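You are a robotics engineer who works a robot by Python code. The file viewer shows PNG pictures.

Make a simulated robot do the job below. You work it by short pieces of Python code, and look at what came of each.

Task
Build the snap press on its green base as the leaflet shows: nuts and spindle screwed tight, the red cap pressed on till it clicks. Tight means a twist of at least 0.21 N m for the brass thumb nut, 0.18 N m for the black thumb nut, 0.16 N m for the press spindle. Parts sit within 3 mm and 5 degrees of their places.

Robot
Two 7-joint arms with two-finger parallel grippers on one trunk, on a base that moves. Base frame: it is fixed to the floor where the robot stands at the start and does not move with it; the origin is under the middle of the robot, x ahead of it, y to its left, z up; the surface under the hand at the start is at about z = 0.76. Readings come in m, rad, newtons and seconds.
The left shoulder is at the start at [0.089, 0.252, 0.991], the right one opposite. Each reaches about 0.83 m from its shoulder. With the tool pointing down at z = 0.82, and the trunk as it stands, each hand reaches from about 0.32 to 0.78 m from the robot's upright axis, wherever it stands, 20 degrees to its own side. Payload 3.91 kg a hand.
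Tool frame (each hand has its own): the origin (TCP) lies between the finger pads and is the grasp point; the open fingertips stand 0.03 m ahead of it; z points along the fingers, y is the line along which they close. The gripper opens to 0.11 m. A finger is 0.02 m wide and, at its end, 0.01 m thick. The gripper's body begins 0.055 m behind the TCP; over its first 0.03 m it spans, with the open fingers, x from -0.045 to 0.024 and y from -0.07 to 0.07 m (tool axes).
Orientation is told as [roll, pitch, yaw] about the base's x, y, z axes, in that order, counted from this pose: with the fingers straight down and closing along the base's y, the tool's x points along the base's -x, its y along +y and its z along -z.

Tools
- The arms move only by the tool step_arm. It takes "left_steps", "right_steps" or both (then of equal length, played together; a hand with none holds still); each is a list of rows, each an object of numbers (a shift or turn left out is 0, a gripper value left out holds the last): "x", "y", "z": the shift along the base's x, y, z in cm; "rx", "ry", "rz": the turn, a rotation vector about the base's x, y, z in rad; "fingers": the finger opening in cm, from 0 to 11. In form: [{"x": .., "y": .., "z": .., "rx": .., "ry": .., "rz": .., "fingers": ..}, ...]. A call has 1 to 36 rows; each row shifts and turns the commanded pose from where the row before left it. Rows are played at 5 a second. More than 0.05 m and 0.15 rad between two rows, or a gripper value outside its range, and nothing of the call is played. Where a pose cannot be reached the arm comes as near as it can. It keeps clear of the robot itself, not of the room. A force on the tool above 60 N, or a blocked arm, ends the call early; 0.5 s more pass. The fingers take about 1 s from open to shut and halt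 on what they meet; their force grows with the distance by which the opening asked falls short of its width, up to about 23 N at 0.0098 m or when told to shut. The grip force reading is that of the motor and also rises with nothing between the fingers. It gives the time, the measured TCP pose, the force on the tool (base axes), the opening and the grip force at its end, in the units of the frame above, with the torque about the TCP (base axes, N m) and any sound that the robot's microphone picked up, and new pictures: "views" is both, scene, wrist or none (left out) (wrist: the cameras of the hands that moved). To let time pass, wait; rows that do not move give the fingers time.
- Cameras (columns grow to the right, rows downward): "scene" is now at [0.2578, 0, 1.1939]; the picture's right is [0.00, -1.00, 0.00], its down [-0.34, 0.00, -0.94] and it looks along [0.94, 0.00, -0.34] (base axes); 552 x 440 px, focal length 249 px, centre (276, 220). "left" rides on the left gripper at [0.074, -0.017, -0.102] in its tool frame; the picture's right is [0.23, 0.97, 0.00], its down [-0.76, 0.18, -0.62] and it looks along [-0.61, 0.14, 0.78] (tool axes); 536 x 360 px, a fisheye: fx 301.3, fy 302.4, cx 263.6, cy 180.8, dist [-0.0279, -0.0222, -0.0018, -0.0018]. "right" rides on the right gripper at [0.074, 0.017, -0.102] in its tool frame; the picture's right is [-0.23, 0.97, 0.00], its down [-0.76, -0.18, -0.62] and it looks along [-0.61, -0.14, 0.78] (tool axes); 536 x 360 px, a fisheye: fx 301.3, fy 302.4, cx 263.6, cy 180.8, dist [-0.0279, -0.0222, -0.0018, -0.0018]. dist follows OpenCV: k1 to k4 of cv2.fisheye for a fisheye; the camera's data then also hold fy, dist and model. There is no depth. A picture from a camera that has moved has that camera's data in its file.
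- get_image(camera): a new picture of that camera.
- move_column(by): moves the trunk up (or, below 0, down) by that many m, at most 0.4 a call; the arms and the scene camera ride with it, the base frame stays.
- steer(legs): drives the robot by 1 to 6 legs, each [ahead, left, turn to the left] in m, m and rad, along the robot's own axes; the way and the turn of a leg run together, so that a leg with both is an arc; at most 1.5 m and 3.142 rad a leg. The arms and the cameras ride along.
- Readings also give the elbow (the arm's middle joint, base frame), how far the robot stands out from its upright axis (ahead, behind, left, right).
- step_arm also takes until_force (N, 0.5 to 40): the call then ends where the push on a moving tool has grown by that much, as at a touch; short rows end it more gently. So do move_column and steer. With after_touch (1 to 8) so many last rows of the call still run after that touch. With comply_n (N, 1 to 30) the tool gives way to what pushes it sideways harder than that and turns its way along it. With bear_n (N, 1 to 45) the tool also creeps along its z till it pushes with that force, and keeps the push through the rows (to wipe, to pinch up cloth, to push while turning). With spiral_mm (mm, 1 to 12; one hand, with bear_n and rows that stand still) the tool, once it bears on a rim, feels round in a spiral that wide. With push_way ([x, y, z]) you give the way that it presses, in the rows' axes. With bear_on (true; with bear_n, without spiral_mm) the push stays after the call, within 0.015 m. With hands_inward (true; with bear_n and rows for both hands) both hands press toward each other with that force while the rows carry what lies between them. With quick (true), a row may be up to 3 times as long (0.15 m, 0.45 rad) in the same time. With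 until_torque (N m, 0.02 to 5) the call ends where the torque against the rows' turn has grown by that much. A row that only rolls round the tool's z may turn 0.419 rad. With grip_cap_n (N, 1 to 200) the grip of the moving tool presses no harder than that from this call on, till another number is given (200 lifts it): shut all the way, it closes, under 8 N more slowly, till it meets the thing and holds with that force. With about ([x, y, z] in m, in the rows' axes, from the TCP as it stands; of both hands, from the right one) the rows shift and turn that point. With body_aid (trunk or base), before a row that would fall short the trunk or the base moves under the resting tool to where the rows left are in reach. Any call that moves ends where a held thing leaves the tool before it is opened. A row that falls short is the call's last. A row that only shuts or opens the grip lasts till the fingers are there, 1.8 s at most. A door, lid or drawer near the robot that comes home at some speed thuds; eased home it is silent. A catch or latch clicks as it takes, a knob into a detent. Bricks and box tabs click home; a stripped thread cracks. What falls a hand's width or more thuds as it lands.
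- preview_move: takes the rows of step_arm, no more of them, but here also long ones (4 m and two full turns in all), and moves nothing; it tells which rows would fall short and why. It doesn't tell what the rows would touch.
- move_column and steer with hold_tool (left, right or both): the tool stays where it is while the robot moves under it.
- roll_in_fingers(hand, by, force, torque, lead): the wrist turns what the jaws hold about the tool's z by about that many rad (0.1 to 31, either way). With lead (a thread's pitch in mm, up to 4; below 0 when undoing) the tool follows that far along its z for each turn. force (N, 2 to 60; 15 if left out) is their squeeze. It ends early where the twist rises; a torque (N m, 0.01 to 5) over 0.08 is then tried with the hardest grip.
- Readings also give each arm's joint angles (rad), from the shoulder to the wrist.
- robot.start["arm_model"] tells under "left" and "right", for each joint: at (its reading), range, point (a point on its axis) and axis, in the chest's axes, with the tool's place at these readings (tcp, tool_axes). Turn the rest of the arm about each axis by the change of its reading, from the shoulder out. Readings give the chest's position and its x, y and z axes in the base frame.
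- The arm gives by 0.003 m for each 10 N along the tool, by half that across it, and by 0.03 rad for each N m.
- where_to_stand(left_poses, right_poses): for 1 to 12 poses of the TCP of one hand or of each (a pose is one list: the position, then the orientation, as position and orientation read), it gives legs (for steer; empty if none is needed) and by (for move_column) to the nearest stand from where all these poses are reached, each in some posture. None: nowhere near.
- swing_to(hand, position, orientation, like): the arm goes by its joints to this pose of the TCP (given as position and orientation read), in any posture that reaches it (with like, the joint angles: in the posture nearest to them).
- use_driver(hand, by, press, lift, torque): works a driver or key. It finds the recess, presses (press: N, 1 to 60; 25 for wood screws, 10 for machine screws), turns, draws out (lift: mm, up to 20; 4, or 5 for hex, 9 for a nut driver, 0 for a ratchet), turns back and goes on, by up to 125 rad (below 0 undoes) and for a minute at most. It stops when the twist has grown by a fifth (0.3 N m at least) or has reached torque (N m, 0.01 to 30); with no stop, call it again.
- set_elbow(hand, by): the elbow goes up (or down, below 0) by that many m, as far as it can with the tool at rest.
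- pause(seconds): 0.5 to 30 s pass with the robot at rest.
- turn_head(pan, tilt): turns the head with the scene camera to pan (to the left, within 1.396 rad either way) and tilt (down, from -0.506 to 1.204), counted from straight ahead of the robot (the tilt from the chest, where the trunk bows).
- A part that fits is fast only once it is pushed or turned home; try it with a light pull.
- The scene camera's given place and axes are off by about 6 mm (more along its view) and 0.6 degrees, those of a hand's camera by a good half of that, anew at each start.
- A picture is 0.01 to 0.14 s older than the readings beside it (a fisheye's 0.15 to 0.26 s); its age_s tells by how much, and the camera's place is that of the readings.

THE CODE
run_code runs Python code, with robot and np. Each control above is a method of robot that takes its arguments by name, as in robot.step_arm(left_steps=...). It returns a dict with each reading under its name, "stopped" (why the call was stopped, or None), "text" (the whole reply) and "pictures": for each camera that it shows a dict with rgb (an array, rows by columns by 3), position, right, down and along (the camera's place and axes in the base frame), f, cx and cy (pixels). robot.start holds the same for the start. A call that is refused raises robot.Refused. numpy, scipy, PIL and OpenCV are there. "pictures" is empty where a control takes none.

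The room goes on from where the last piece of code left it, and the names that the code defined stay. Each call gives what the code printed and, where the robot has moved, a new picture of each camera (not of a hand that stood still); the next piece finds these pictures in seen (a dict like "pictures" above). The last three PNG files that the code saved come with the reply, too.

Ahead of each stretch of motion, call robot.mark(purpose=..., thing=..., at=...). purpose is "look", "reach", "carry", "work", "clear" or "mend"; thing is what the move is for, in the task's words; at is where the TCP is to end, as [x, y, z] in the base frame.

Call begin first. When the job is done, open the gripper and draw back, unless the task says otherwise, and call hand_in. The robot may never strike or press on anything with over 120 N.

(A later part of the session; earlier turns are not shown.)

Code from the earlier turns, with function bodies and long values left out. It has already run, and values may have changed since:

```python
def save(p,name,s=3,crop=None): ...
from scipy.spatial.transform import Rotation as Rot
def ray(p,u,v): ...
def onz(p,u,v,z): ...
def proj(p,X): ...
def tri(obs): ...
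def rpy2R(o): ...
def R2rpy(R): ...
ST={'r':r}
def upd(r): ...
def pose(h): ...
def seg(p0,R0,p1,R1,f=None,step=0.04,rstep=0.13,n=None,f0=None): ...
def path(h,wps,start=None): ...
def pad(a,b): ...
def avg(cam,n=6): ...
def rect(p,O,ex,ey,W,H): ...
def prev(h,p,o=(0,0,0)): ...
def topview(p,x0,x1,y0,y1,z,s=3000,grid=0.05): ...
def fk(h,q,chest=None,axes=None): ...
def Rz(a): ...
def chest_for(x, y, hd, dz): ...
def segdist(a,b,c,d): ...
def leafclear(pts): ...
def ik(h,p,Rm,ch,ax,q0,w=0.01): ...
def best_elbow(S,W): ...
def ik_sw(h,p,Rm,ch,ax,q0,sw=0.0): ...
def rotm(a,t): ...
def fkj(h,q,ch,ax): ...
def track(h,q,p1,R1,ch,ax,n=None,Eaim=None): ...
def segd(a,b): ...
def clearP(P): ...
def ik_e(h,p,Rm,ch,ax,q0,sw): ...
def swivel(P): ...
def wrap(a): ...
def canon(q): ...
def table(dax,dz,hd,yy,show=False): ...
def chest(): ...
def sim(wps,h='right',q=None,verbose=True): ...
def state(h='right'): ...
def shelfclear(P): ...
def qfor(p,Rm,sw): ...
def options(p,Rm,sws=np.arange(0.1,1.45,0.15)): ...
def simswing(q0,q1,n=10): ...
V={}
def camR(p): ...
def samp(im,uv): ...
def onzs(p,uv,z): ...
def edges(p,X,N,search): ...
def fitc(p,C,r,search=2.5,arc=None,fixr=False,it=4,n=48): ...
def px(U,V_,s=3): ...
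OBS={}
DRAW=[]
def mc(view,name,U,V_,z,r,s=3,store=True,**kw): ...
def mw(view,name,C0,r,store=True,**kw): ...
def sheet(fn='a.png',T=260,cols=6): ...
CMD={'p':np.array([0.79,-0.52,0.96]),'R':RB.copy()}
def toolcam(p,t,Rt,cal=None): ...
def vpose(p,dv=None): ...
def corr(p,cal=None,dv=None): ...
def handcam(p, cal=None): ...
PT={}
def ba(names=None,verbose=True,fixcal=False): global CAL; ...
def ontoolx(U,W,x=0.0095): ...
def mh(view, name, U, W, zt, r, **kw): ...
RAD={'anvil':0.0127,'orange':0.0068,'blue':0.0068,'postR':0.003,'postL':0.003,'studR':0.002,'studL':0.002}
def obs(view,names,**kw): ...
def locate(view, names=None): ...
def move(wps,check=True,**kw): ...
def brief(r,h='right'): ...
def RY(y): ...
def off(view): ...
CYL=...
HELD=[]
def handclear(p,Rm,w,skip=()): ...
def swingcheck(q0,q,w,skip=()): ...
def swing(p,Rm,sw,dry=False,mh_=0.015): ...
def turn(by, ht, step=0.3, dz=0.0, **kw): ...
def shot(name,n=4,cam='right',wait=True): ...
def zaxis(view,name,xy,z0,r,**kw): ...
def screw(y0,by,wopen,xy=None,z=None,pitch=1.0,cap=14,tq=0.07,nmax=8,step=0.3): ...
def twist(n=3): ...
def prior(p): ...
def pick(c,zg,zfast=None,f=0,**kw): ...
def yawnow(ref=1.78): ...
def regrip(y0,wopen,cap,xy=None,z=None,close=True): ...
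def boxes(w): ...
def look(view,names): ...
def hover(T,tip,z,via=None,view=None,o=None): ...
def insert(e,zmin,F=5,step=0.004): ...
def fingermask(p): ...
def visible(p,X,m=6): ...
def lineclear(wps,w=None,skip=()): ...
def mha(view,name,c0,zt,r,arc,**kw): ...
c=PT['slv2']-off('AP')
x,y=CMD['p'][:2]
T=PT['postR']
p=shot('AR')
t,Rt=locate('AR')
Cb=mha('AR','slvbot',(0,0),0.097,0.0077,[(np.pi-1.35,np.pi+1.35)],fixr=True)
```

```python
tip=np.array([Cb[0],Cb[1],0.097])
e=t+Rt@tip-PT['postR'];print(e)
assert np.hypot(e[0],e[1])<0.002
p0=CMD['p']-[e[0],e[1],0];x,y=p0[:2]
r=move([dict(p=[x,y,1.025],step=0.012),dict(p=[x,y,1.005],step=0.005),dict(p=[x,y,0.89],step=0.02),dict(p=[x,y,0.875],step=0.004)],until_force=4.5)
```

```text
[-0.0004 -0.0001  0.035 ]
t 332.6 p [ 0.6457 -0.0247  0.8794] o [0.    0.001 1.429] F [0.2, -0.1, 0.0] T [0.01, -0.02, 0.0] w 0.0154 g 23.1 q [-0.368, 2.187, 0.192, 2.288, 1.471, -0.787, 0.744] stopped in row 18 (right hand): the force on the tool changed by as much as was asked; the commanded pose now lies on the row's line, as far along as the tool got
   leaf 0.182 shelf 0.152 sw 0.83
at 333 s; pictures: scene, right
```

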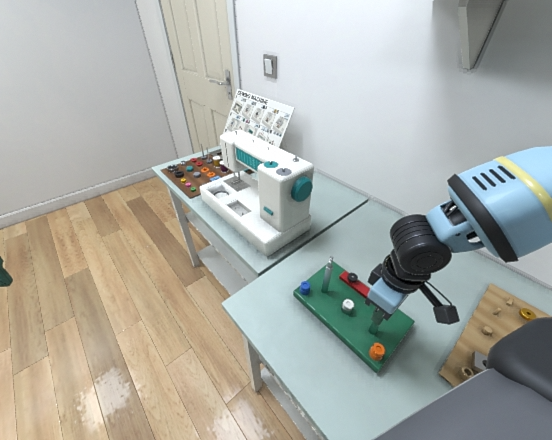

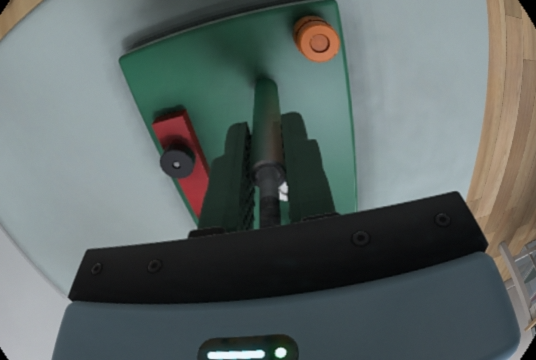

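```python
x,y=CMD['p'][:2]
robot.mark(purpose='clear',thing='steel sleeve',at=[float(x),float(y),0.975])
HELD.clear()
r=move([dict(f=3.0),dict(p=[x,y,0.975],step=0.03,f=4.4)])
CYL['slvR']=(0.6461,-0.0258,0.008,0.883)
def RT(yaw,th): return RY(yaw)@Rot.from_rotvec([0,th,0]).as_matrix()
def gp(P,Rm,zg): return np.array(P,float)-Rm@np.array([0,0,zg])
th=0.52
for n in ('spr1','spr2'):
  for yw in (1.43,2.0):
    c=PT[n];print(n,yw,c);Rm=RT(yw,th)
    options(gp([c[0],c[1],0.803],Rm,0.02),Rm,[0.3,0.45,0.6,0.8])
for n in ('postL','postR'):
  for yw in (1.43,2.0,2.6,3.0):
    c=PT[n];print(n,yw);Rm=RT(yw,th)
    options(gp([c[0],c[1],0.822],Rm,0.02),Rm,[0.7,0.9,1.1])
    options(gp([c[0],c[1],0.99],Rm,0.02),Rm,[0.9,1.1])
```

```text
t 334.3 p [ 0.6454 -0.0268  0.9743] o [ 0.    -0.001  1.429] F [-0.6, 0.6, -0.4] T [0.04, 0.0, 0.01] w 0.0436 g 0.1 q [0.005, 2.138, 0.154, 2.347, 1.765, -1.0, 0.559]
   leaf 0.190 shelf 0.144 sw 0.97
spr1 1.43 [ 0.8723 -0.5489  0.814 ]
 sw 0.30 [ 0.88  1.89 -1.77  1.39  1.8  -0.78 -0.83] margin 0.67 j2 leaf 0.165 shelf 0.192
 sw 0.45 [ 1.15  1.92 -1.91  1.39  1.67 -0.87 -0.81] margin 0.65 j2 leaf 0.162 shelf 0.206
 sw 0.60 [ 1.4   1.95 -2.02  1.39  1.56 -0.97 -0.81] margin 0.55 j3 leaf 0.158 shelf 0.223
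 sw 0.80 [ 1.67  2.01 -2.11  1.39  1.41 -1.11 -0.82] margin 0.46 j3 leaf 0.148 shelf 0.249
spr1 2.0 [ 0.8723 -0.5489  0.814 ]
 sw 0.30 [ 1.    2.   -1.91  1.62  1.24 -0.53 -0.85] margin 0.57 j2 leaf 0.175 shelf 0.193
 sw 0.45 [ 1.22  2.04 -2.    1.62  1.2  -0.64 -0.92] margin 0.53 j2 leaf 0.172 shelf 0.210
 sw 0.60 [ 1.42  2.09 -2.07  1.62  1.15 -0.74 -0.99] margin 0.48 j2 leaf 0.168 shelf 0.231
 sw 0.80 [ 1.65  2.16 -2.12  1.62  1.08 -0.88 -1.08] margin 0.41 j2 leaf 0.158 shelf 0.263
spr2 1.43 [ 0.9145 -0.6129  0.8141]
 sw 0.30 [ 1.29  1.79 -2.17  0.98  2.01 -0.84 -1.2 ] margin 0.40 j3 leaf 0.145 shelf 0.228
 sw 0.45 [ 1.52  1.83 -2.26  0.98  1.85 -0.91 -1.17] margin 0.30 j3 leaf 0.142 shelf 0.238
 sw 0.60 [ 1.71  1.87 -2.31  0.98  1.71 -0.98 -1.15] margin 0.26 j3 leaf 0.137 shelf 0.250
 sw 0.80 [ 1.91  1.93 -2.32  0.98  1.53 -1.07 -1.14] margin 0.24 j3 leaf 0.129 shelf 0.268
spr2 2.0 [ 0.9145 -0.6129  0.8141]
 sw 0.30 [ 1.23  1.94 -2.13  1.28  1.62 -0.48 -1.35] margin 0.43 j3 leaf 0.162 shelf 0.214
 sw 0.45 [ 1.42  1.99 -2.18  1.28  1.51 -0.57 -1.35] margin 0.38 j3 leaf 0.159 shelf 0.228
 sw 0.60 [ 1.58  2.04 -2.21  1.28  1.4  -0.67 -1.37] margin 0.36 j3 leaf 0.154 shelf 0.246
 sw 0.80 [ 1.78  2.11 -2.21  1.28  1.28 -0.79 -1.41] margin 0.35 j3 leaf 0.144 shelf 0.270
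postL 1.43
 sw 0.70 [-0.96  2.73  0.59  1.3   2.25 -1.32  0.18] margin -0.16 j2 leaf 0.174 shelf 0.277
 sw 0.90 [-1.04  2.64  0.79  1.3   2.08 -1.42  0.25] margin -0.07 j2 leaf 0.162 shelf 0.276
 sw 1.10 [-1.15  2.56  1.01  1.3   1.92 -1.53  0.3 ] margin 0.00 j1 leaf 0.148 shelf 0.286
 sw 0.90 [-0.67  2.59  0.75  1.44  2.24 -1.64  0.25] margin -0.03 j2 leaf 0.191 shelf 0.216
 sw 1.10 [-0.79  2.51  0.97  1.44  2.1  -1.75  0.33] margin 0.06 j2 leaf 0.180 shelf 0.213
postL 2.0
 sw 0.70 [-0.92  2.78  0.59  1.47  1.97 -1.27 -0.08] margin -0.21 j2 leaf 0.181 shelf 0.279
 sw 0.90 [-1.01  2.67  0.78  1.47  1.82 -1.4  -0.03] margin -0.11 j2 leaf 0.168 shelf 0.275
 sw 1.10 [-1.12  2.59  0.99  1.47  1.67 -1.53 -0.01] margin -0.03 j2 leaf 0.154 shelf 0.284
 sw 0.90 [-0.63  2.62  0.78  1.61  2.01 -1.61 -0.1 ] margin -0.06 j2 leaf 0.194 shelf 0.220
 sw 1.10 [-0.76  2.54  0.99  1.61  1.88 -1.75 -0.05] margin 0.03 j2 leaf 0.184 shelf 0.214
postL 2.6
 sw 0.70 [-0.85  2.77  0.56  1.72  1.61 -1.16 -0.28] margin -0.21 j2 leaf 0.185 shelf 0.269
 sw 0.90 [-0.95  2.66  0.74  1.72  1.49 -1.32 -0.29] margin -0.09 j2 leaf 0.172 shelf 0.262
 sw 1.10 [-1.08  2.56  0.94  1.72  1.37 -1.48 -0.31] margin 0.01 j2 leaf 0.155 shelf 0.270
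 sw 0.90 [-0.56  2.6   0.77  1.85  1.75 -1.5  -0.44] margin -0.03 j2 leaf 0.196 shelf 0.212
 sw 1.10 [-0.7   2.5   0.97  1.85  1.64 -1.67 -0.42] margin 0.07 j2 leaf 0.186 shelf 0.202
postL 3.0
 sw 0.70 [-0.82  2.73  0.53  1.89  1.33 -1.1  -0.41] margin -0.17 j2 leaf 0.186 shelf 0.256
 sw 0.90 [-0.92  2.61  0.71  1.89  1.24 -1.26 -0.46] margin -0.04 j2 leaf 0.172 shelf 0.248
 sw 1.10 [-1.05  2.5   0.91  1.89  1.15 -1.41 -0.53] margin 0.07 j2 leaf 0.154 shelf 0.257
 sw 0.90 [-0.49  2.54  0.73  2.02  1.57 -1.39 -0.67] margin 0.02 j2 leaf 0.197 shelf 0.200
 sw 1.10 [-0.64  2.43  0.94  2.02  1.47 -1.56 -0.68] margin 0.13 j2 leaf 0.186 shelf 0.189
postR 1.43
 sw 0.70 [-0.76  2.47  0.42  1.88  2.02 -1.1   0.41] margin 0.09 j2 leaf 0.176 shelf 0.204
 sw 0.90 [-0.86  2.34  0.61  1.88  1.89 -1.25  0.48] margin 0.23 j2 leaf 0.162 shelf 0.208
 sw 1.10 [-1.02  2.22  0.86  1.88  1.76 -1.41  0.53] margin 0.13 j1 leaf 0.145 shelf 0.228
 sw 0.90 [-0.33  2.34  0.48  2.02  2.18 -1.48  0.39] margin 0.23 j2 leaf 0.193 shelf 0.162
 sw 1.10 [-0.47  2.2   0.71  2.02  2.08 -1.63  0.48] margin 0.36 j2 leaf 0.182 shelf 0.157
postR 2.0
 sw 0.70 [-0.76  2.55  0.44  2.02  1.72 -1.12  0.24] margin 0.01 j2 leaf 0.180 shelf 0.216
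 sw 0.90 [-0.86  2.41  0.61  2.02  1.61 -1.3   0.25] margin 0.15 j2 leaf 0.165 shelf 0.214
 sw 1.10 [-1.02  2.29  0.84  2.02  1.52 -1.47  0.25] margin 0.14 j1 leaf 0.147 shelf 0.231
 sw 0.90 [-0.34  2.39  0.55  2.16  1.95 -1.49  0.09] margin 0.18 j2 leaf 0.195 shelf 0.170
 sw 1.10 [-0.49  2.25  0.77  2.16  1.87 -1.66  0.15] margin 0.31 j2 leaf 0.184 shelf 0.160
postR 2.6
 sw 0.70 [-0.75  2.58  0.42  2.22  1.31 -1.15  0.08] margin -0.02 j2 leaf 0.182 shelf 0.219
 sw 0.90 [-0.86  2.43  0.58  2.22  1.25 -1.33  0.02] margin 0.13 j2 leaf 0.166 shelf 0.215
 sw 1.10 [-1.01  2.3   0.79  2.22  1.19 -1.5  -0.04] margin 0.14 j1 leaf 0.147 shelf 0.231
 sw 0.90 [-0.28  2.39  0.55  2.37  1.68 -1.45 -0.23] margin 0.14 j4 leaf 0.197 shelf 0.172
 sw 1.10 [-0.44  2.25  0.76  2.37  1.62 -1.64 -0.21] margin 0.14 j4 leaf 0.186 shelf 0.157
postR 3.0
 sw 0.70 [-0.76  2.55  0.38  2.35  1.   -1.19 -0.07] margin 0.02 j2 leaf 0.179 shelf 0.214
 sw 0.90 [-0.86  2.39  0.53  2.35  0.97 -1.35 -0.18] margin 0.17 j4 leaf 0.164 shelf 0.212
 sw 1.10 [-1.01  2.25  0.74  2.35  0.92 -1.5  -0.29] margin 0.14 j1 leaf 0.145 shelf 0.229
 sw 0.90 [-0.2   2.35  0.49  2.51  1.47 -1.37 -0.47] margin 0.00 j4 leaf 0.197 shelf 0.167
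 sw 1.10 [-0.36  2.2   0.69  2.51  1.43 -1.57 -0.49] margin 0.00 j4 leaf 0.187 shelf 0.151
at 334 s; pictures: scene, right
```

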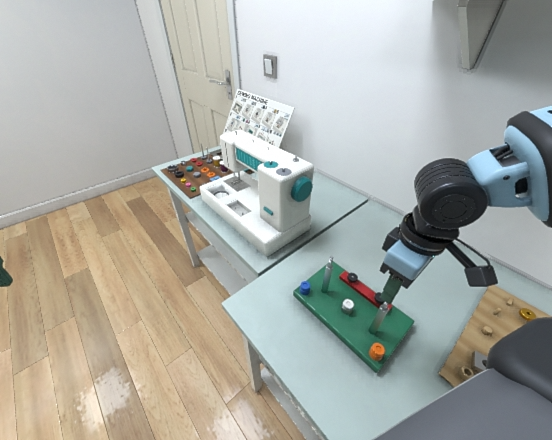

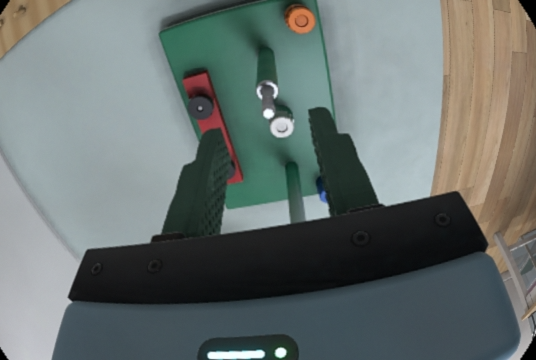

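```python
for n in ('postL','postR'):
  for yw in (-0.7,-0.14,0.4,0.9):
    c=PT[n];print(n,yw);Rm=RT(yw,th)
    options(gp([c[0],c[1],0.822],Rm,0.02),Rm,[0.7,0.9,1.1])
    options(gp([c[0],c[1],0.99],Rm,0.02),Rm,[0.9,1.1])
```

```text
postL -0.7
 sw 0.70 [-0.72  2.31  0.34  1.75  2.74 -0.42  1.6 ] margin 0.12 j5 leaf 0.170 shelf 0.187
 sw 0.90 [-0.82  2.17  0.56  1.75  2.36 -0.51  1.9 ] margin 0.33 j1 leaf 0.157 shelf 0.198
 sw 1.10 [-1.01  2.06  0.85  1.75  2.08 -0.64  2.07] margin 0.15 j1 leaf 0.142 shelf 0.222
 sw 0.90 [-0.23  2.23  0.3   1.89  2.56 -0.74  1.95] margin 0.30 j5 leaf 0.190 shelf 0.149
 sw 1.10 [-0.34  2.08  0.52  1.89  2.32 -0.85  2.12] margin 0.48 j2 leaf 0.179 shelf 0.151
postL -0.14
 sw 0.70 [-0.83  2.4   0.45  1.52  2.74 -0.82  1.15] margin 0.12 j5 leaf 0.166 shelf 0.209
 sw 0.90 [-0.93  2.29  0.67  1.52  2.49 -0.89  1.31] margin 0.22 j1 leaf 0.153 shelf 0.218
 sw 1.10 [-1.09  2.19  0.95  1.52  2.27 -0.99  1.44] margin 0.06 j1 leaf 0.138 shelf 0.238
 sw 0.90 [-0.43  2.3   0.48  1.65  2.64 -1.1   1.4 ] margin 0.22 j5 leaf 0.188 shelf 0.160
 sw 1.10 [-0.56  2.18  0.72  1.65  2.45 -1.19  1.53] margin 0.38 j2 leaf 0.177 shelf 0.163
postL 0.4
 sw 0.70 [-0.92  2.52  0.54  1.33  2.62 -1.11  0.79] margin 0.04 j2 leaf 0.165 shelf 0.237
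 sw 0.90 [-1.02  2.43  0.75  1.33  2.42 -1.18  0.9 ] margin 0.14 j1 leaf 0.152 shelf 0.243
 sw 1.10 [-1.14  2.35  1.    1.33  2.24 -1.28  1.  ] margin 0.01 j1 leaf 0.138 shelf 0.258
 sw 0.90 [-0.58  2.41  0.62  1.47  2.57 -1.39  0.98] margin 0.15 j2 leaf 0.187 shelf 0.180
 sw 1.10 [-0.7   2.32  0.86  1.47  2.41 -1.48  1.09] margin 0.25 j2 leaf 0.176 shelf 0.183
postL 0.9
 sw 0.70 [-0.97  2.64  0.58  1.26  2.46 -1.27  0.47] margin -0.07 j2 leaf 0.168 shelf 0.261
 sw 0.90 [-1.05  2.55  0.79  1.25  2.28 -1.35  0.56] margin 0.02 j2 leaf 0.156 shelf 0.264
 sw 1.10 [-1.16  2.48  1.02  1.25  2.11 -1.45  0.64] margin -0.01 j1 leaf 0.142 shelf 0.276
 sw 0.90 [-0.66  2.52  0.71  1.4   2.43 -1.57  0.61] margin 0.05 j2 leaf 0.187 shelf 0.201
 sw 1.10 [-0.77  2.43  0.93  1.4   2.28 -1.66  0.71] margin 0.14 j2 leaf 0.177 shelf 0.201
postR -0.7
 sw 0.70 [-0.32  2.03 -0.12  2.11  2.4  -0.31  1.67] margin 0.40 j4 leaf 0.172 shelf 0.159
 sw 0.90 [-0.29  1.87 -0.05  2.11  2.04 -0.45  1.97] margin 0.40 j4 leaf 0.160 shelf 0.180
 sw 1.10 [-0.29  1.7   0.07  2.11  1.84 -0.62  2.09] margin 0.40 j4 leaf 0.144 shelf 0.213
 sw 0.90 [ 0.44  2.15 -0.4   2.26  2.49 -0.71  1.84] margin 0.26 j4 leaf 0.194 shelf 0.157
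 sw 1.10 [ 0.59  1.99 -0.42  2.26  2.28 -0.83  2.03] margin 0.26 j4 leaf 0.184 shelf 0.156
postR -0.14
 sw 0.70 [-0.51  2.13  0.1   1.95  2.5  -0.65  1.18] margin 0.37 j5 leaf 0.171 shelf 0.165
 sw 0.90 [-0.58  1.97  0.28  1.95  2.25 -0.77  1.37] margin 0.57 j4 leaf 0.159 shelf 0.183
 sw 1.10 [-0.79  1.82  0.61  1.95  2.06 -0.91  1.49] margin 0.36 j1 leaf 0.143 shelf 0.213
 sw 0.90 [ 0.16  2.14 -0.1   2.08  2.55 -1.01  1.35] margin 0.32 j5 leaf 0.192 shelf 0.147
 sw 1.10 [ 0.18  1.98 -0.01  2.08  2.38 -1.13  1.51] margin 0.43 j4 leaf 0.181 shelf 0.148
postR 0.4
 sw 0.70 [-0.65  2.25  0.27  1.85  2.4  -0.89  0.87] margin 0.32 j2 leaf 0.171 shelf 0.177
 sw 0.90 [-0.75  2.1   0.48  1.85  2.21 -1.01  1.  ] margin 0.40 j1 leaf 0.158 shelf 0.191
 sw 1.10 [-0.95  1.98  0.79  1.85  2.05 -1.15  1.1 ] margin 0.20 j1 leaf 0.143 shelf 0.217
 sw 0.90 [-0.1   2.19  0.17  1.98  2.47 -1.25  0.99] margin 0.38 j2 leaf 0.191 shelf 0.146
 sw 1.10 [-0.18  2.04  0.36  1.98  2.34 -1.36  1.13] margin 0.52 j5 leaf 0.180 shelf 0.147
postR 0.9
 sw 0.70 [-0.73  2.36  0.36  1.82  2.24 -1.02  0.63] margin 0.20 j2 leaf 0.172 shelf 0.191
 sw 0.90 [-0.83  2.23  0.57  1.82  2.08 -1.16  0.73] margin 0.32 j1 leaf 0.159 shelf 0.199
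 sw 1.10 [-1.01  2.11  0.85  1.82  1.94 -1.31  0.8 ] margin 0.15 j1 leaf 0.143 shelf 0.223
 sw 0.90 [-0.25  2.26  0.36  1.96  2.35 -1.4   0.69] margin 0.30 j2 leaf 0.191 shelf 0.153
 sw 1.10 [-0.38  2.12  0.58  1.96  2.23 -1.52  0.8 ] margin 0.44 j2 leaf 0.180 shelf 0.151
at 334 s; pictures: none, as the robot has not moved
```

```python
Rm=RT(1.43,th);c=PT['spr1']
P=gp([c[0],c[1],0.875],Rm,0.02)
robot.mark(purpose='reach',thing='yellow spring',at=[float(v) for v in gp([c[0],c[1],0.803],Rm,0.02)])
swing(P,Rm,0.5,dry=True)
q,_=qfor(P,Rm,0.5);simswing(ST['r']['right_joint angles'],q,6)
r=swing(P,Rm,0.5)
DRAW.clear()
t,Rt=look('AS',['spr1','spr2','g1','g2','brass2','wheel','spindle'])
save(V['AS'],'a.png',3);sheet('b.png')
```

```text
swing leaf 0.182 sink 0.000 (0.0196, 'postR/finger') [ 1.02  2.08 -1.71  1.5   1.72 -0.96 -0.87]
   [ 0.646 -0.026  0.974] tilt 0.01 leaf 0.190 shelf 0.144 [ 0.73 -0.28  1.32]
   [ 0.731 -0.065  0.962] tilt 0.08 leaf 0.191 shelf 0.146 [ 0.72 -0.31  1.33]
   [ 0.806 -0.13   0.952] tilt 0.16 leaf 0.191 shelf 0.150 [ 0.71 -0.34  1.33]
   [ 0.862 -0.218  0.94 ] tilt 0.24 leaf 0.190 shelf 0.153 [ 0.7  -0.37  1.32]
   [ 0.893 -0.322  0.925] tilt 0.32 leaf 0.189 shelf 0.158 [ 0.69 -0.4   1.31]
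   [ 0.896 -0.431  0.909] tilt 0.41 leaf 0.186 shelf 0.169 [ 0.68 -0.43  1.3 ]
   [ 0.874 -0.539  0.892] tilt 0.52 leaf 0.182 shelf 0.185 [ 0.67 -0.45  1.28]
swing leaf 0.182 sink 0.000 (0.0196, 'postR/finger') [ 1.02  2.08 -1.71  1.5   1.72 -0.96 -0.87]
t 338.4 p [ 0.8729 -0.5389  0.8917] o [-0.001  0.518  1.432] F [-0.1, -0.3, -0.1] T [0.0, 0.03, -0.01] w 0.0436 g 0.1 q [0.993, 2.077, -1.698, 1.499, 1.737, -0.946, -0.881]
   leaf 0.181 shelf 0.183 sw 0.48
AS cam-tcp - cmd [-0.1 -0.5 -0.6] read - cmd [-0.7  0.3 -0.7] rot [0.  0.5 0.7] [ 1.9 -1.1  0.5]
AS  spr1     [ 0.8721 -0.5499  0.814 ] r 0.0090 e 0.12
AS  spr2     [ 0.9143 -0.6142  0.8141] r 0.0090 e 0.10
AS  g1       [ 0.9073 -0.4987  0.7888] r 0.0044 e 0.07
AS  brass2   [ 0.7488 -0.5516  0.7795] r 0.0042 e 0.04
AS true [ 0.8736 -0.5381  0.8921] true-cmd [-0.04  1.04 -0.25] rot [ 1.4 -0.1  0.9] res [ 0.2  0.1 -0.2 -0.1 -0.   0.3  0.2  0. ]
at 339 s; pictures: scene, right, a.png, b.png
```

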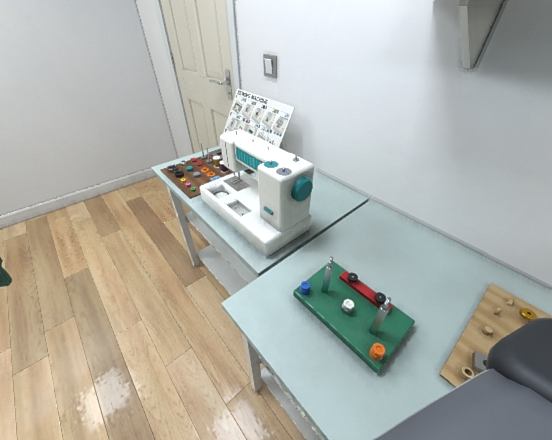

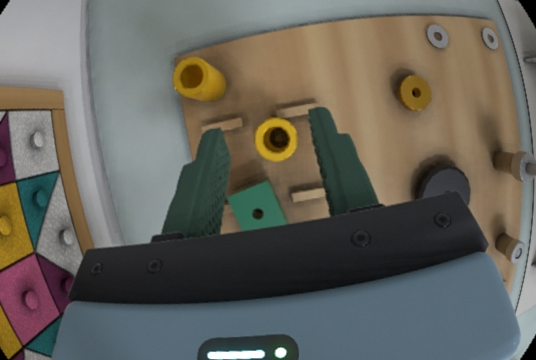

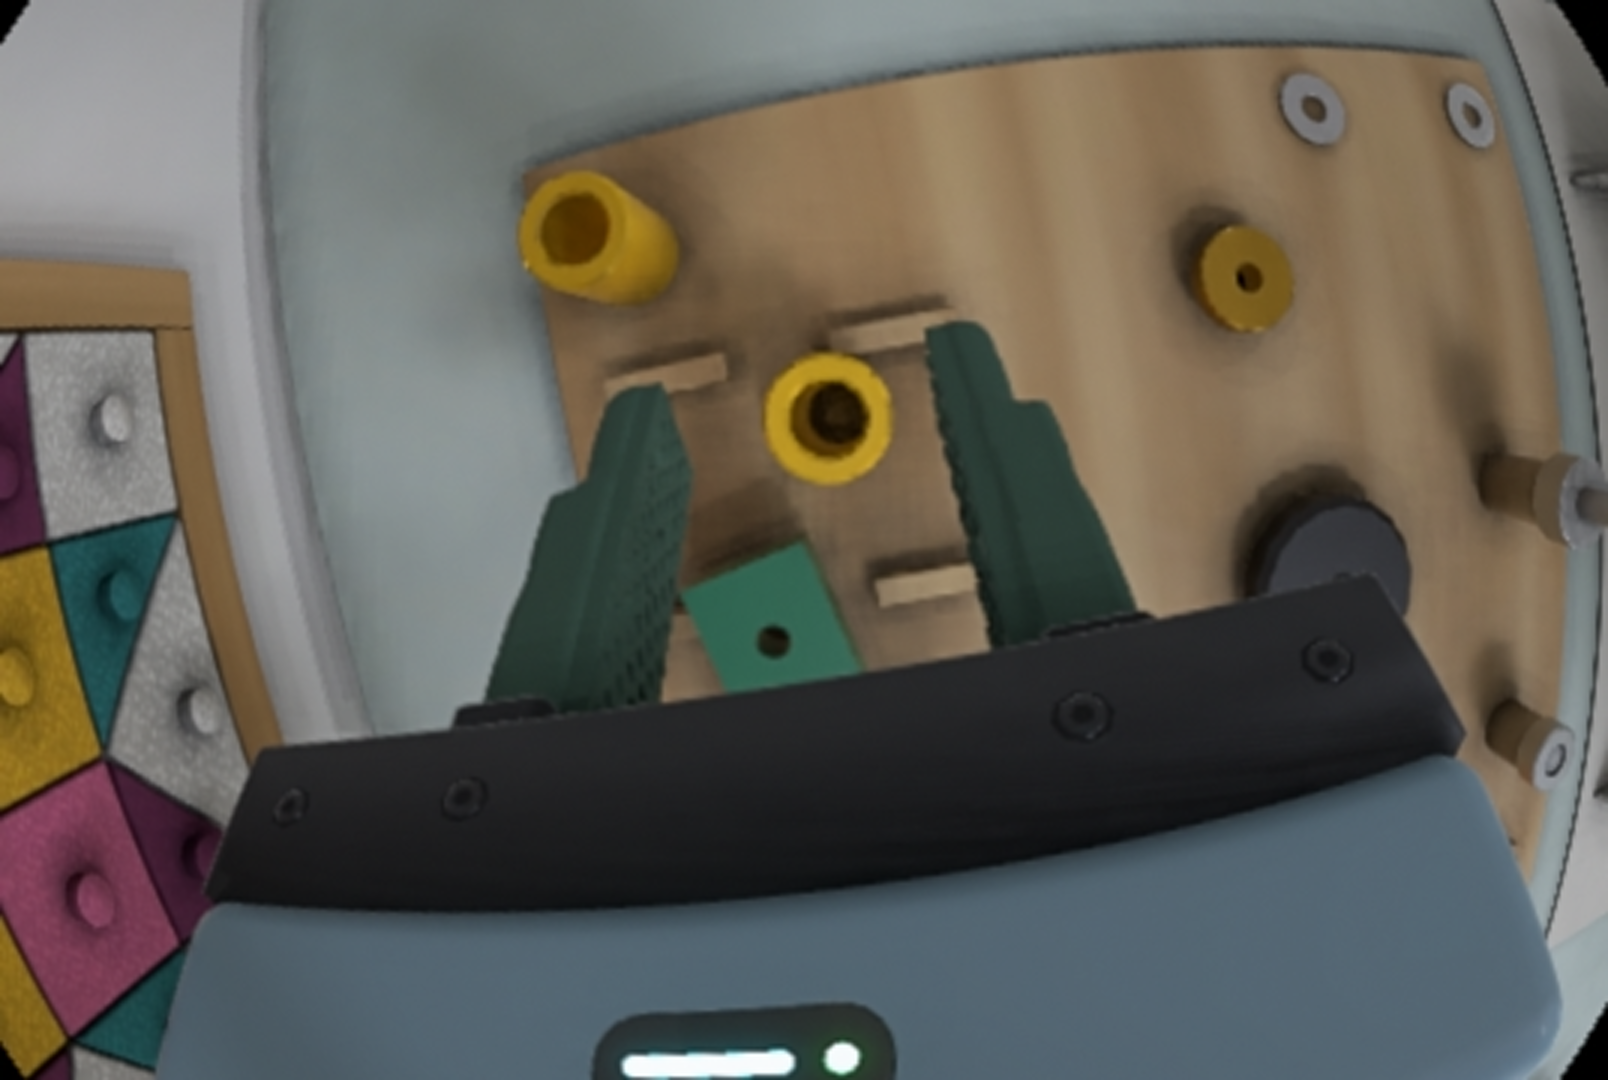

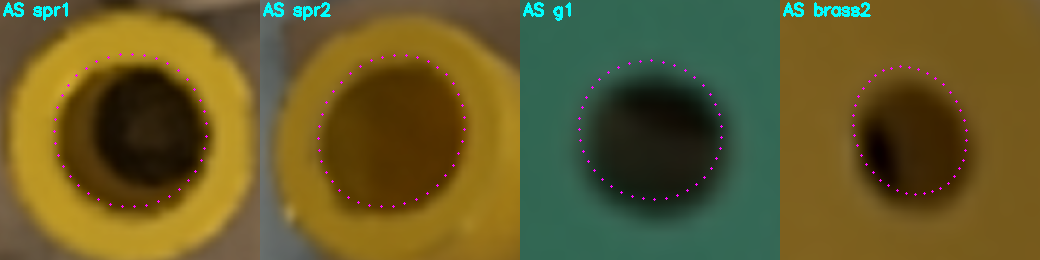

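```python
DRAW.clear()
print([ (k,list(OBS[k])) for k in OBS if 'wash' in k], {k:PT[k] for k in PT if 'wash' in k})
mc('AS','washer1',1312,108,0.7665,0.012)
mc('AS','washer2',1470,115,0.7665,0.012)
c=PT['spr1']-off('AS');Rm=CMD['R']
G=gp([c[0],c[1],0.803],Rm,0.02)
r=pick(G,G[2],zfast=G[2]+0.022)
CYL.pop('spr1')
p=shot('AT')
C,rr=mw('AT','spr1h',PT['spr1'],0.009,store=False)
C2,rr=mw('AT','spr1o',PT['spr1'],0.014,store=False)
t,Rt=vpose(p);print(Rt.T@(C-t))
sheet('b.png')
```

```text
[('washer2', ['J', 'K', 'L']), ('washer1', ['R'])] {'washer2': array([ 0.626 , -0.585 ,  0.7687]), 'washer1': array([ 0.6967, -0.596 ,  0.7665])}
AS  washer1  [ 0.697  -0.5964  0.7665] r 0.0118 e 0.09
AS  washer2  [ 0.624  -0.5855  0.7665] r 0.0118 e 0.08
t 339.9 p [ 0.8739 -0.5397  0.8423] o [0.   0.52 1.43] F [0.0, -0.6, 0.5] T [0.0, 0.03, 0.01] w 0.0436 g 0.0 q [0.997, 1.957, -1.787, 1.426, 1.738, -0.857, -0.84]
   leaf 0.169 shelf 0.193 sw 0.40
t 341.3 p [ 0.8745 -0.5397  0.8188] o [-0.001  0.519  1.429] F [0.2, 0.1, -0.5] T [-0.02, -0.02, 0.0] w 0.0436 g 0.1 q [0.995, 1.901, -1.827, 1.388, 1.751, -0.815, -0.827]
   leaf 0.163 shelf 0.198 sw 0.36
t 342.1 p [ 0.8743 -0.5399  0.8189] o [-0.001  0.519  1.429] F [0.1, 0.4, -0.6] T [0.0, -0.04, -0.04] w 0.0282 g 22.8 q [0.995, 1.901, -1.829, 1.388, 1.751, -0.815, -0.827]
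   leaf 0.163 shelf 0.198 sw 0.36
AT cam-tcp - cmd [-0.  -0.9 -0.8] read - cmd [ 0.6  0.2 -1.5] rot [-0.5  0.3  1.1] [ 1.  -0.1 -1. ]
AT  spr1h    [ 0.8725 -0.5507  0.814 ] r 0.0088 e 0.06
AT  spr1o    [ 0.8719 -0.5508  0.814 ] r 0.0147 e 0.14
[ 0.0062 -0.0001  0.0103]
at 343 s; pictures: scene, right, b.png
```

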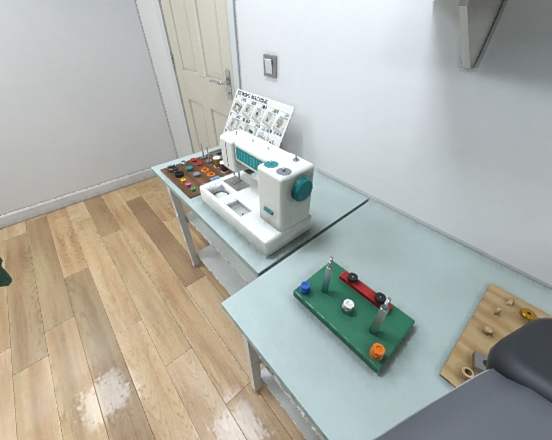

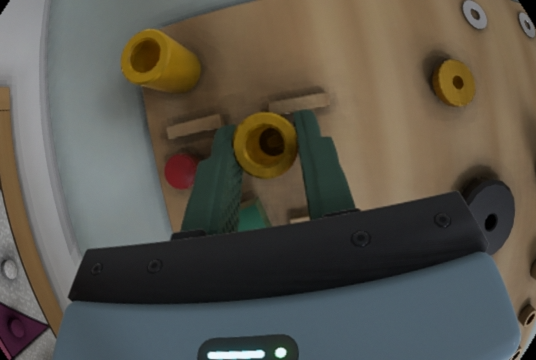

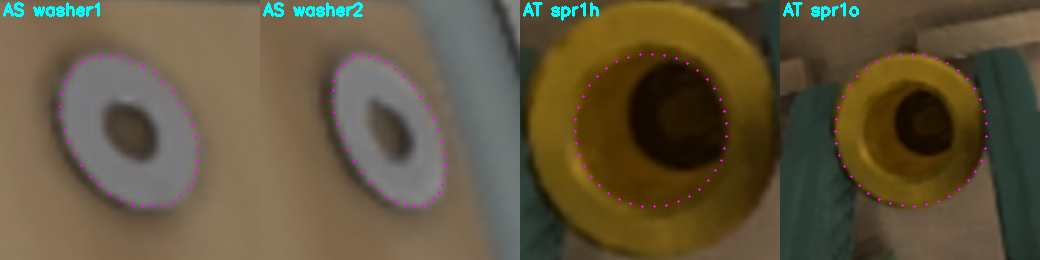

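```python
stop=np.array([0.0062,-0.0001,0.0103])
T=PT['postL'];RB=RT(-0.5,th)
def over(T,Rm,tip,z): return np.array([T[0],T[1],z])-Rm@tip
Pb=over(T,RB,stop,0.997)
robot.mark(purpose='carry',thing='yellow spring',at=[float(v) for v in over(T,RB,stop,0.833)])
x,y,z=CMD['p']
r=move([dict(p=[x,y,z+0.012],step=0.007),dict(p=[x,y,0.93],step=0.03)])
HELD.append(('spring',(-0.032,-0.015,0.003),(0.019,0.015,0.061)))
swing(Pb,RB,1.05,dry=True)
q,_=qfor(Pb,RB,1.05);simswing(ST['r']['right_joint angles'],q,10)
```

```text
t 344.4 p [ 0.8749 -0.5394  0.9294] o [0.002 0.519 1.431] F [0.0, -0.5, -0.3] T [0.0, -0.01, -0.02] w 0.0282 g 23.2 q [0.988, 2.154, -1.639, 1.527, 1.751, -1.011, -0.925]
   leaf 0.188 shelf 0.173 sw 0.52
swing leaf 0.180 sink 0.000 (0.0179, 'postL/spring') [-0.39  2.14  0.53  1.8   2.44 -0.94  1.85]
   [ 0.874 -0.541  0.93 ] tilt 0.52 leaf 0.188 shelf 0.173 [ 0.66 -0.45  1.3 ]
   [ 0.907 -0.474  0.948] tilt 0.44 leaf 0.190 shelf 0.155 [ 0.67 -0.43  1.31]
   [ 0.928 -0.4    0.963] tilt 0.36 leaf 0.191 shelf 0.141 [ 0.68 -0.41  1.32]
   [ 0.936 -0.323  0.972] tilt 0.28 leaf 0.192 shelf 0.133 [ 0.69 -0.38  1.33]
   [ 0.931 -0.245  0.977] tilt 0.20 leaf 0.192 shelf 0.129 [ 0.7  -0.36  1.33]
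   [ 0.912 -0.168  0.979] tilt 0.10 leaf 0.191 shelf 0.130 [ 0.71 -0.33  1.33]
   [ 0.88  -0.096  0.979] tilt nan leaf 0.191 shelf 0.135 [ 0.72 -0.31  1.33]
   [ 0.838 -0.031  0.98 ] tilt 0.12 leaf 0.189 shelf 0.141 [ 0.73 -0.28  1.32]
   [0.788 0.025 0.982] tilt 0.24 leaf 0.187 shelf 0.144 [ 0.73 -0.26  1.31]
   [0.732 0.072 0.99 ] tilt 0.38 leaf 0.184 shelf 0.146 [ 0.74 -0.24  1.3 ]
   [0.675 0.108 1.003] tilt 0.52 leaf 0.180 shelf 0.152 [ 0.75 -0.22  1.28]
at 344 s; pictures: scene, right
```

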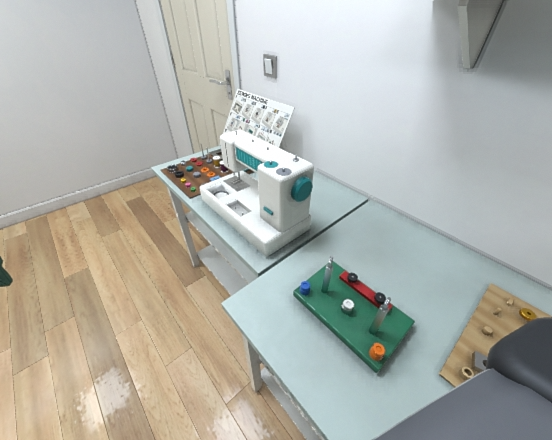

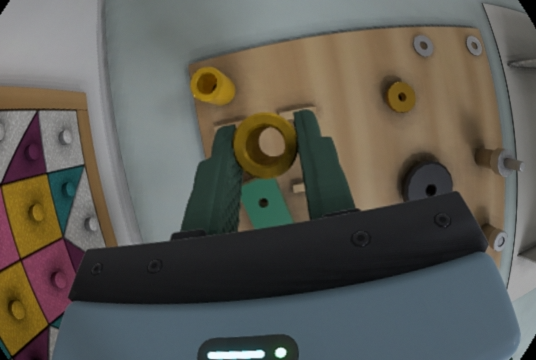

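```python
r=swing(Pb,RB,1.05)
p=shot('AU');save(p,'a.png',3)
print(proj(corr(p),[PT['postL'],[*PT['postL'][:2],0.883],PT['postR'],PT['studL'],PT['studR']])*3+1)
```

```text
swing leaf 0.180 sink 0.000 (0.0179, 'postL/spring') [-0.39  2.14  0.53  1.8   2.44 -0.94  1.85]
t 350.4 p [0.6741 0.1077 1.0023] o [ 0.001  0.521 -0.497] F [-0.9, -0.3, -0.3] T [-0.02, 0.03, 0.01] w 0.0282 g 22.7 q [-0.384, 2.149, 0.515, 1.799, 2.457, -0.934, 1.836]
   leaf 0.181 shelf 0.152 sw 1.04
AU cam-tcp - cmd [ 0.5 -0.1 -1. ] read - cmd [-0.6 -0.1 -0.6] rot [0.8 0.8 4.9] [1.2 0.5 2.5]
[[830.9197 420.3647]
 [839.4686 416.4174]
 [407.6093 690.059 ]
 [885.4818 627.9645]
 [706.4471 728.4369]]
at 351 s; pictures: scene, right, a.png
```

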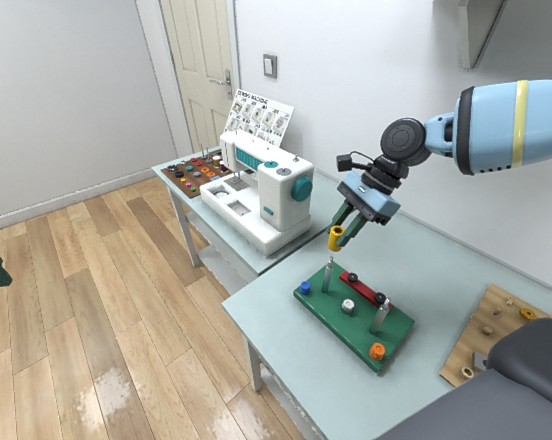

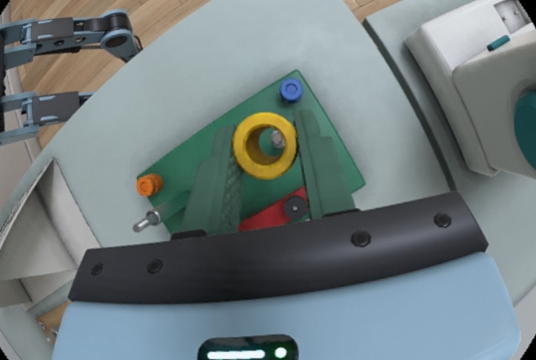

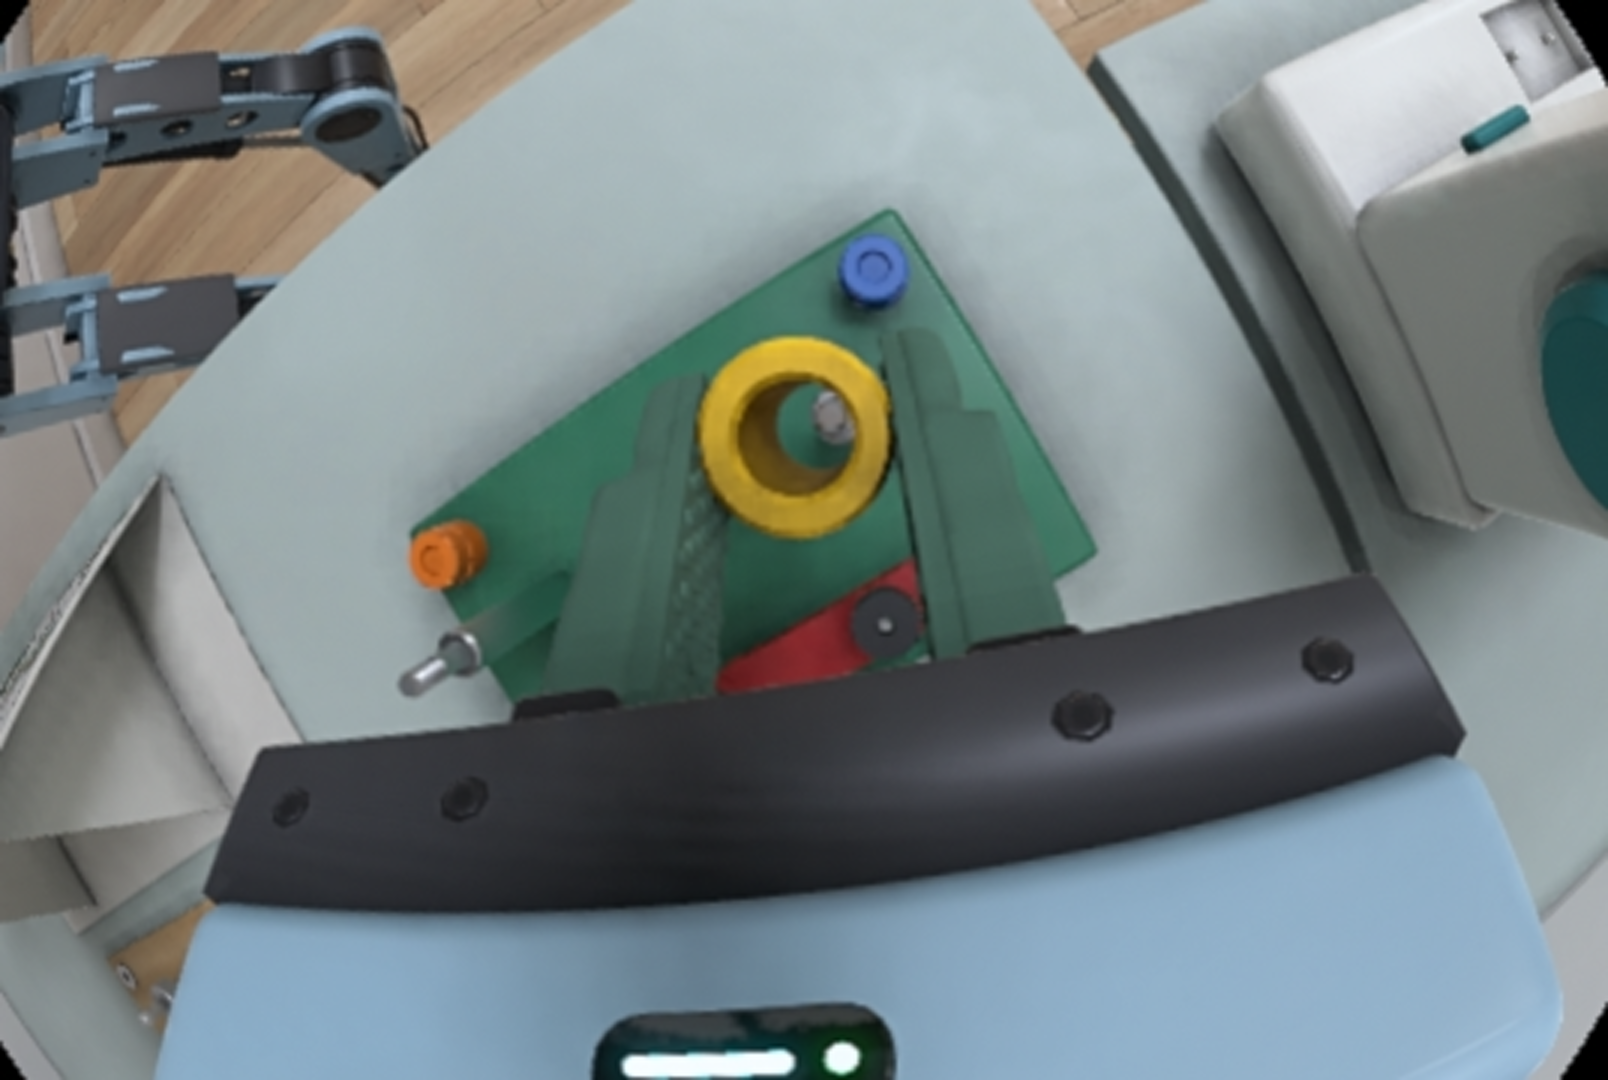

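```python
DRAW.clear()
mc('AU','postL',829,416,0.9178,0.0032,search=1.2)
mc('AU','studL',885,625,0.8099,0.002,search=1.2)
t,Rt=locate('AU')
DRAW.clear()
mw('AU','postL',PT['postL'],0.0032,search=1.2,store=False)
zt=(t+Rt@stop)[2]
Ctop,_=mw('AU','top',t+Rt@stop,0.009,store=False)
Cbot,_=mw('AU','bot',t+Rt@stop-[0,0,0.05],0.009,store=False,arc=[(2.0,2*np.pi+0.2)],fixr=True)
print(Ctop-PT['postL'],Cbot-PT['postL'])
sheet('b.png');save(V['AU'],'a.png',12,crop=(230,105,305,185))
```

```text
AU  postL    [0.6635 0.1135 0.9178] r 0.0037 e 0.20
AU  studL    [0.7333 0.0733 0.8099] r 0.0021 e 0.09
AU true [0.6764 0.107  1.0023] true-cmd [ 1.61 -0.7  -0.53] rot [0.9 0.8 3.6] res [-0.2 -0.4  0.2  0.6]
AU  postL    [0.6651 0.1129 0.9178] r 0.0037 e 0.20
AU  top      [0.6668 0.1124 0.9965] r 0.0093 e 0.17
AU  bot      [0.667  0.1118 0.9465] r 0.0090 e 0.08
[ 0.0012 -0.0002  0.0787] [ 0.0015 -0.0009  0.0287]
at 351 s; pictures: b.png, a.png
```

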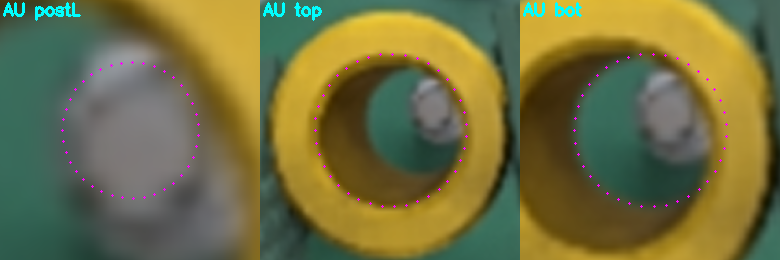

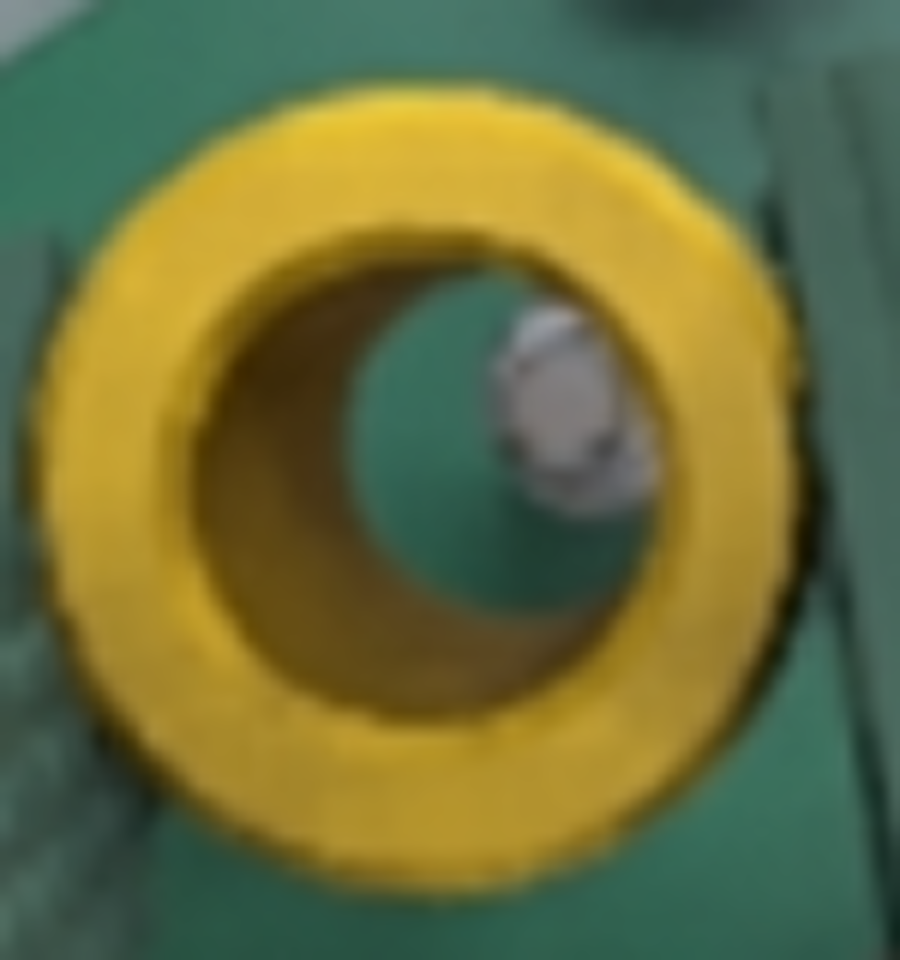

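```python
e=np.array([0.0013,-0.0006,0])
x,y,z=CMD['p']-e;dz=z-0.997   # TCP z = spring-top z + dz
print(lineclear([dict(p=[x,y,0.832+dz])],skip=('postL','slvL')))
r=move([dict(p=[x,y,0.942+dz],step=0.015),dict(p=[x,y,0.924+dz],step=0.004),dict(p=[x,y,0.842+dz],step=0.02),dict(p=[x,y,0.828+dz],step=0.004)],until_force=4.5)
print('spring top',CMD['p'][2]-dz)
```

```text
(0.0658, 'slvR/body')
t 358.9 p [0.6729 0.1099 0.8388] o [ 0.001  0.521 -0.497] F [0.7, 0.2, 0.5] T [0.03, -0.01, -0.02] w 0.0282 g 22.5 q [-0.857, 2.215, 0.59, 1.669, 2.464, -0.642, 1.634] stopped in row 18 (right hand): the force on the tool changed by as much as was asked; the commanded pose now lies on the row's line, as far along as the tool got
   leaf 0.156 shelf 0.204 sw 0.89
spring top 0.8329421193039513
at 359 s; pictures: scene, right
```

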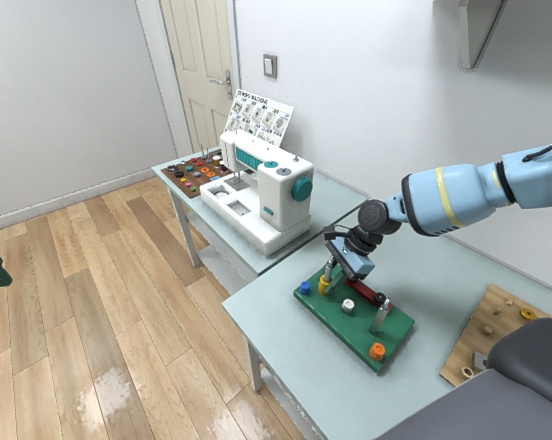

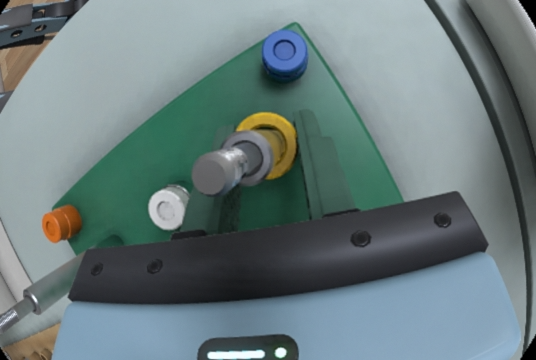

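```python
HELD.clear()
CYL['sprL']=(0.6655,0.1127,0.0145,0.833)
P=CMD['p']-CMD['R']@np.array([0,0,0.075])+[0,0,0.01]
robot.mark(purpose='clear',thing='yellow spring',at=[float(v) for v in P])
r=move([dict(f=4.4),dict(p=P,step=0.03)])
Rm=RT(1.6,th);c=PT['spr2']
P=gp([c[0],c[1],0.87],Rm,0.02)
robot.mark(purpose='reach',thing='yellow spring',at=[float(v) for v in gp([c[0],c[1],0.803],Rm,0.02)])
options(P,Rm,[0.4,0.5]);options(gp([c[0],c[1],0.803],Rm,0.02),Rm,[0.3,0.4])
r=swing(P,Rm,0.5)
DRAW.clear()
t,Rt=look('AV',['spr2','g1','brass2','wheel','spindle'])
save(V['AV'],'a.png',3);sheet('b.png')
```

```text
t 360.4 p [0.7073 0.0903 0.9132] o [ 0.002  0.521 -0.497] F [-0.1, 0.0, 0.3] T [0.01, 0.0, 0.0] w 0.0442 g 0.1 q [-0.62, 2.1, 0.534, 1.703, 2.428, -0.84, 1.667]
   leaf 0.166 shelf 0.174 sw 0.99
 sw 0.40 [ 1.08  1.99 -1.87  1.22  1.85 -0.82 -1.26] margin 0.57 j2 leaf 0.172 shelf 0.193
 sw 0.50 [ 1.2   2.01 -1.9   1.22  1.76 -0.88 -1.25] margin 0.55 j2 leaf 0.170 shelf 0.201
 sw 0.30 [ 1.22  1.84 -2.11  1.1   1.9  -0.72 -1.24] margin 0.46 j3 leaf 0.151 shelf 0.219
 sw 0.40 [ 1.38  1.87 -2.17  1.1   1.8  -0.78 -1.22] margin 0.40 j3 leaf 0.149 shelf 0.227
swing leaf 0.166 sink 0.000 (0.0271, 'slvL/finger') [ 1.2   2.01 -1.9   1.22  1.76 -0.88 -1.25]
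t 365.6 p [ 0.9144 -0.6044  0.8886] o [0.003 0.517 1.6  ] F [0.6, -1.0, 0.1] T [0.01, 0.03, 0.02] w 0.0442 g 0.0 q [1.178, 2.007, -1.895, 1.21, 1.789, -0.867, -1.262]
   leaf 0.170 shelf 0.200 sw 0.48
AV cam-tcp - cmd [ 0.6 -0.8 -0.5] read - cmd [ 0.3 -1.1  1.2] rot [3.5 2.  1.5] [ 3.   1.  -2.5]
AV  spr2     [ 0.9146 -0.6136  0.8141] r 0.0092 e 0.12
AV true [ 0.9142 -0.6028  0.8875] true-cmd [0.05 0.21 0.16] rot [ 3.4  1.5 -0.5] res [0.1 0.1]
at 366 s; pictures: scene, right, a.png, b.png
```

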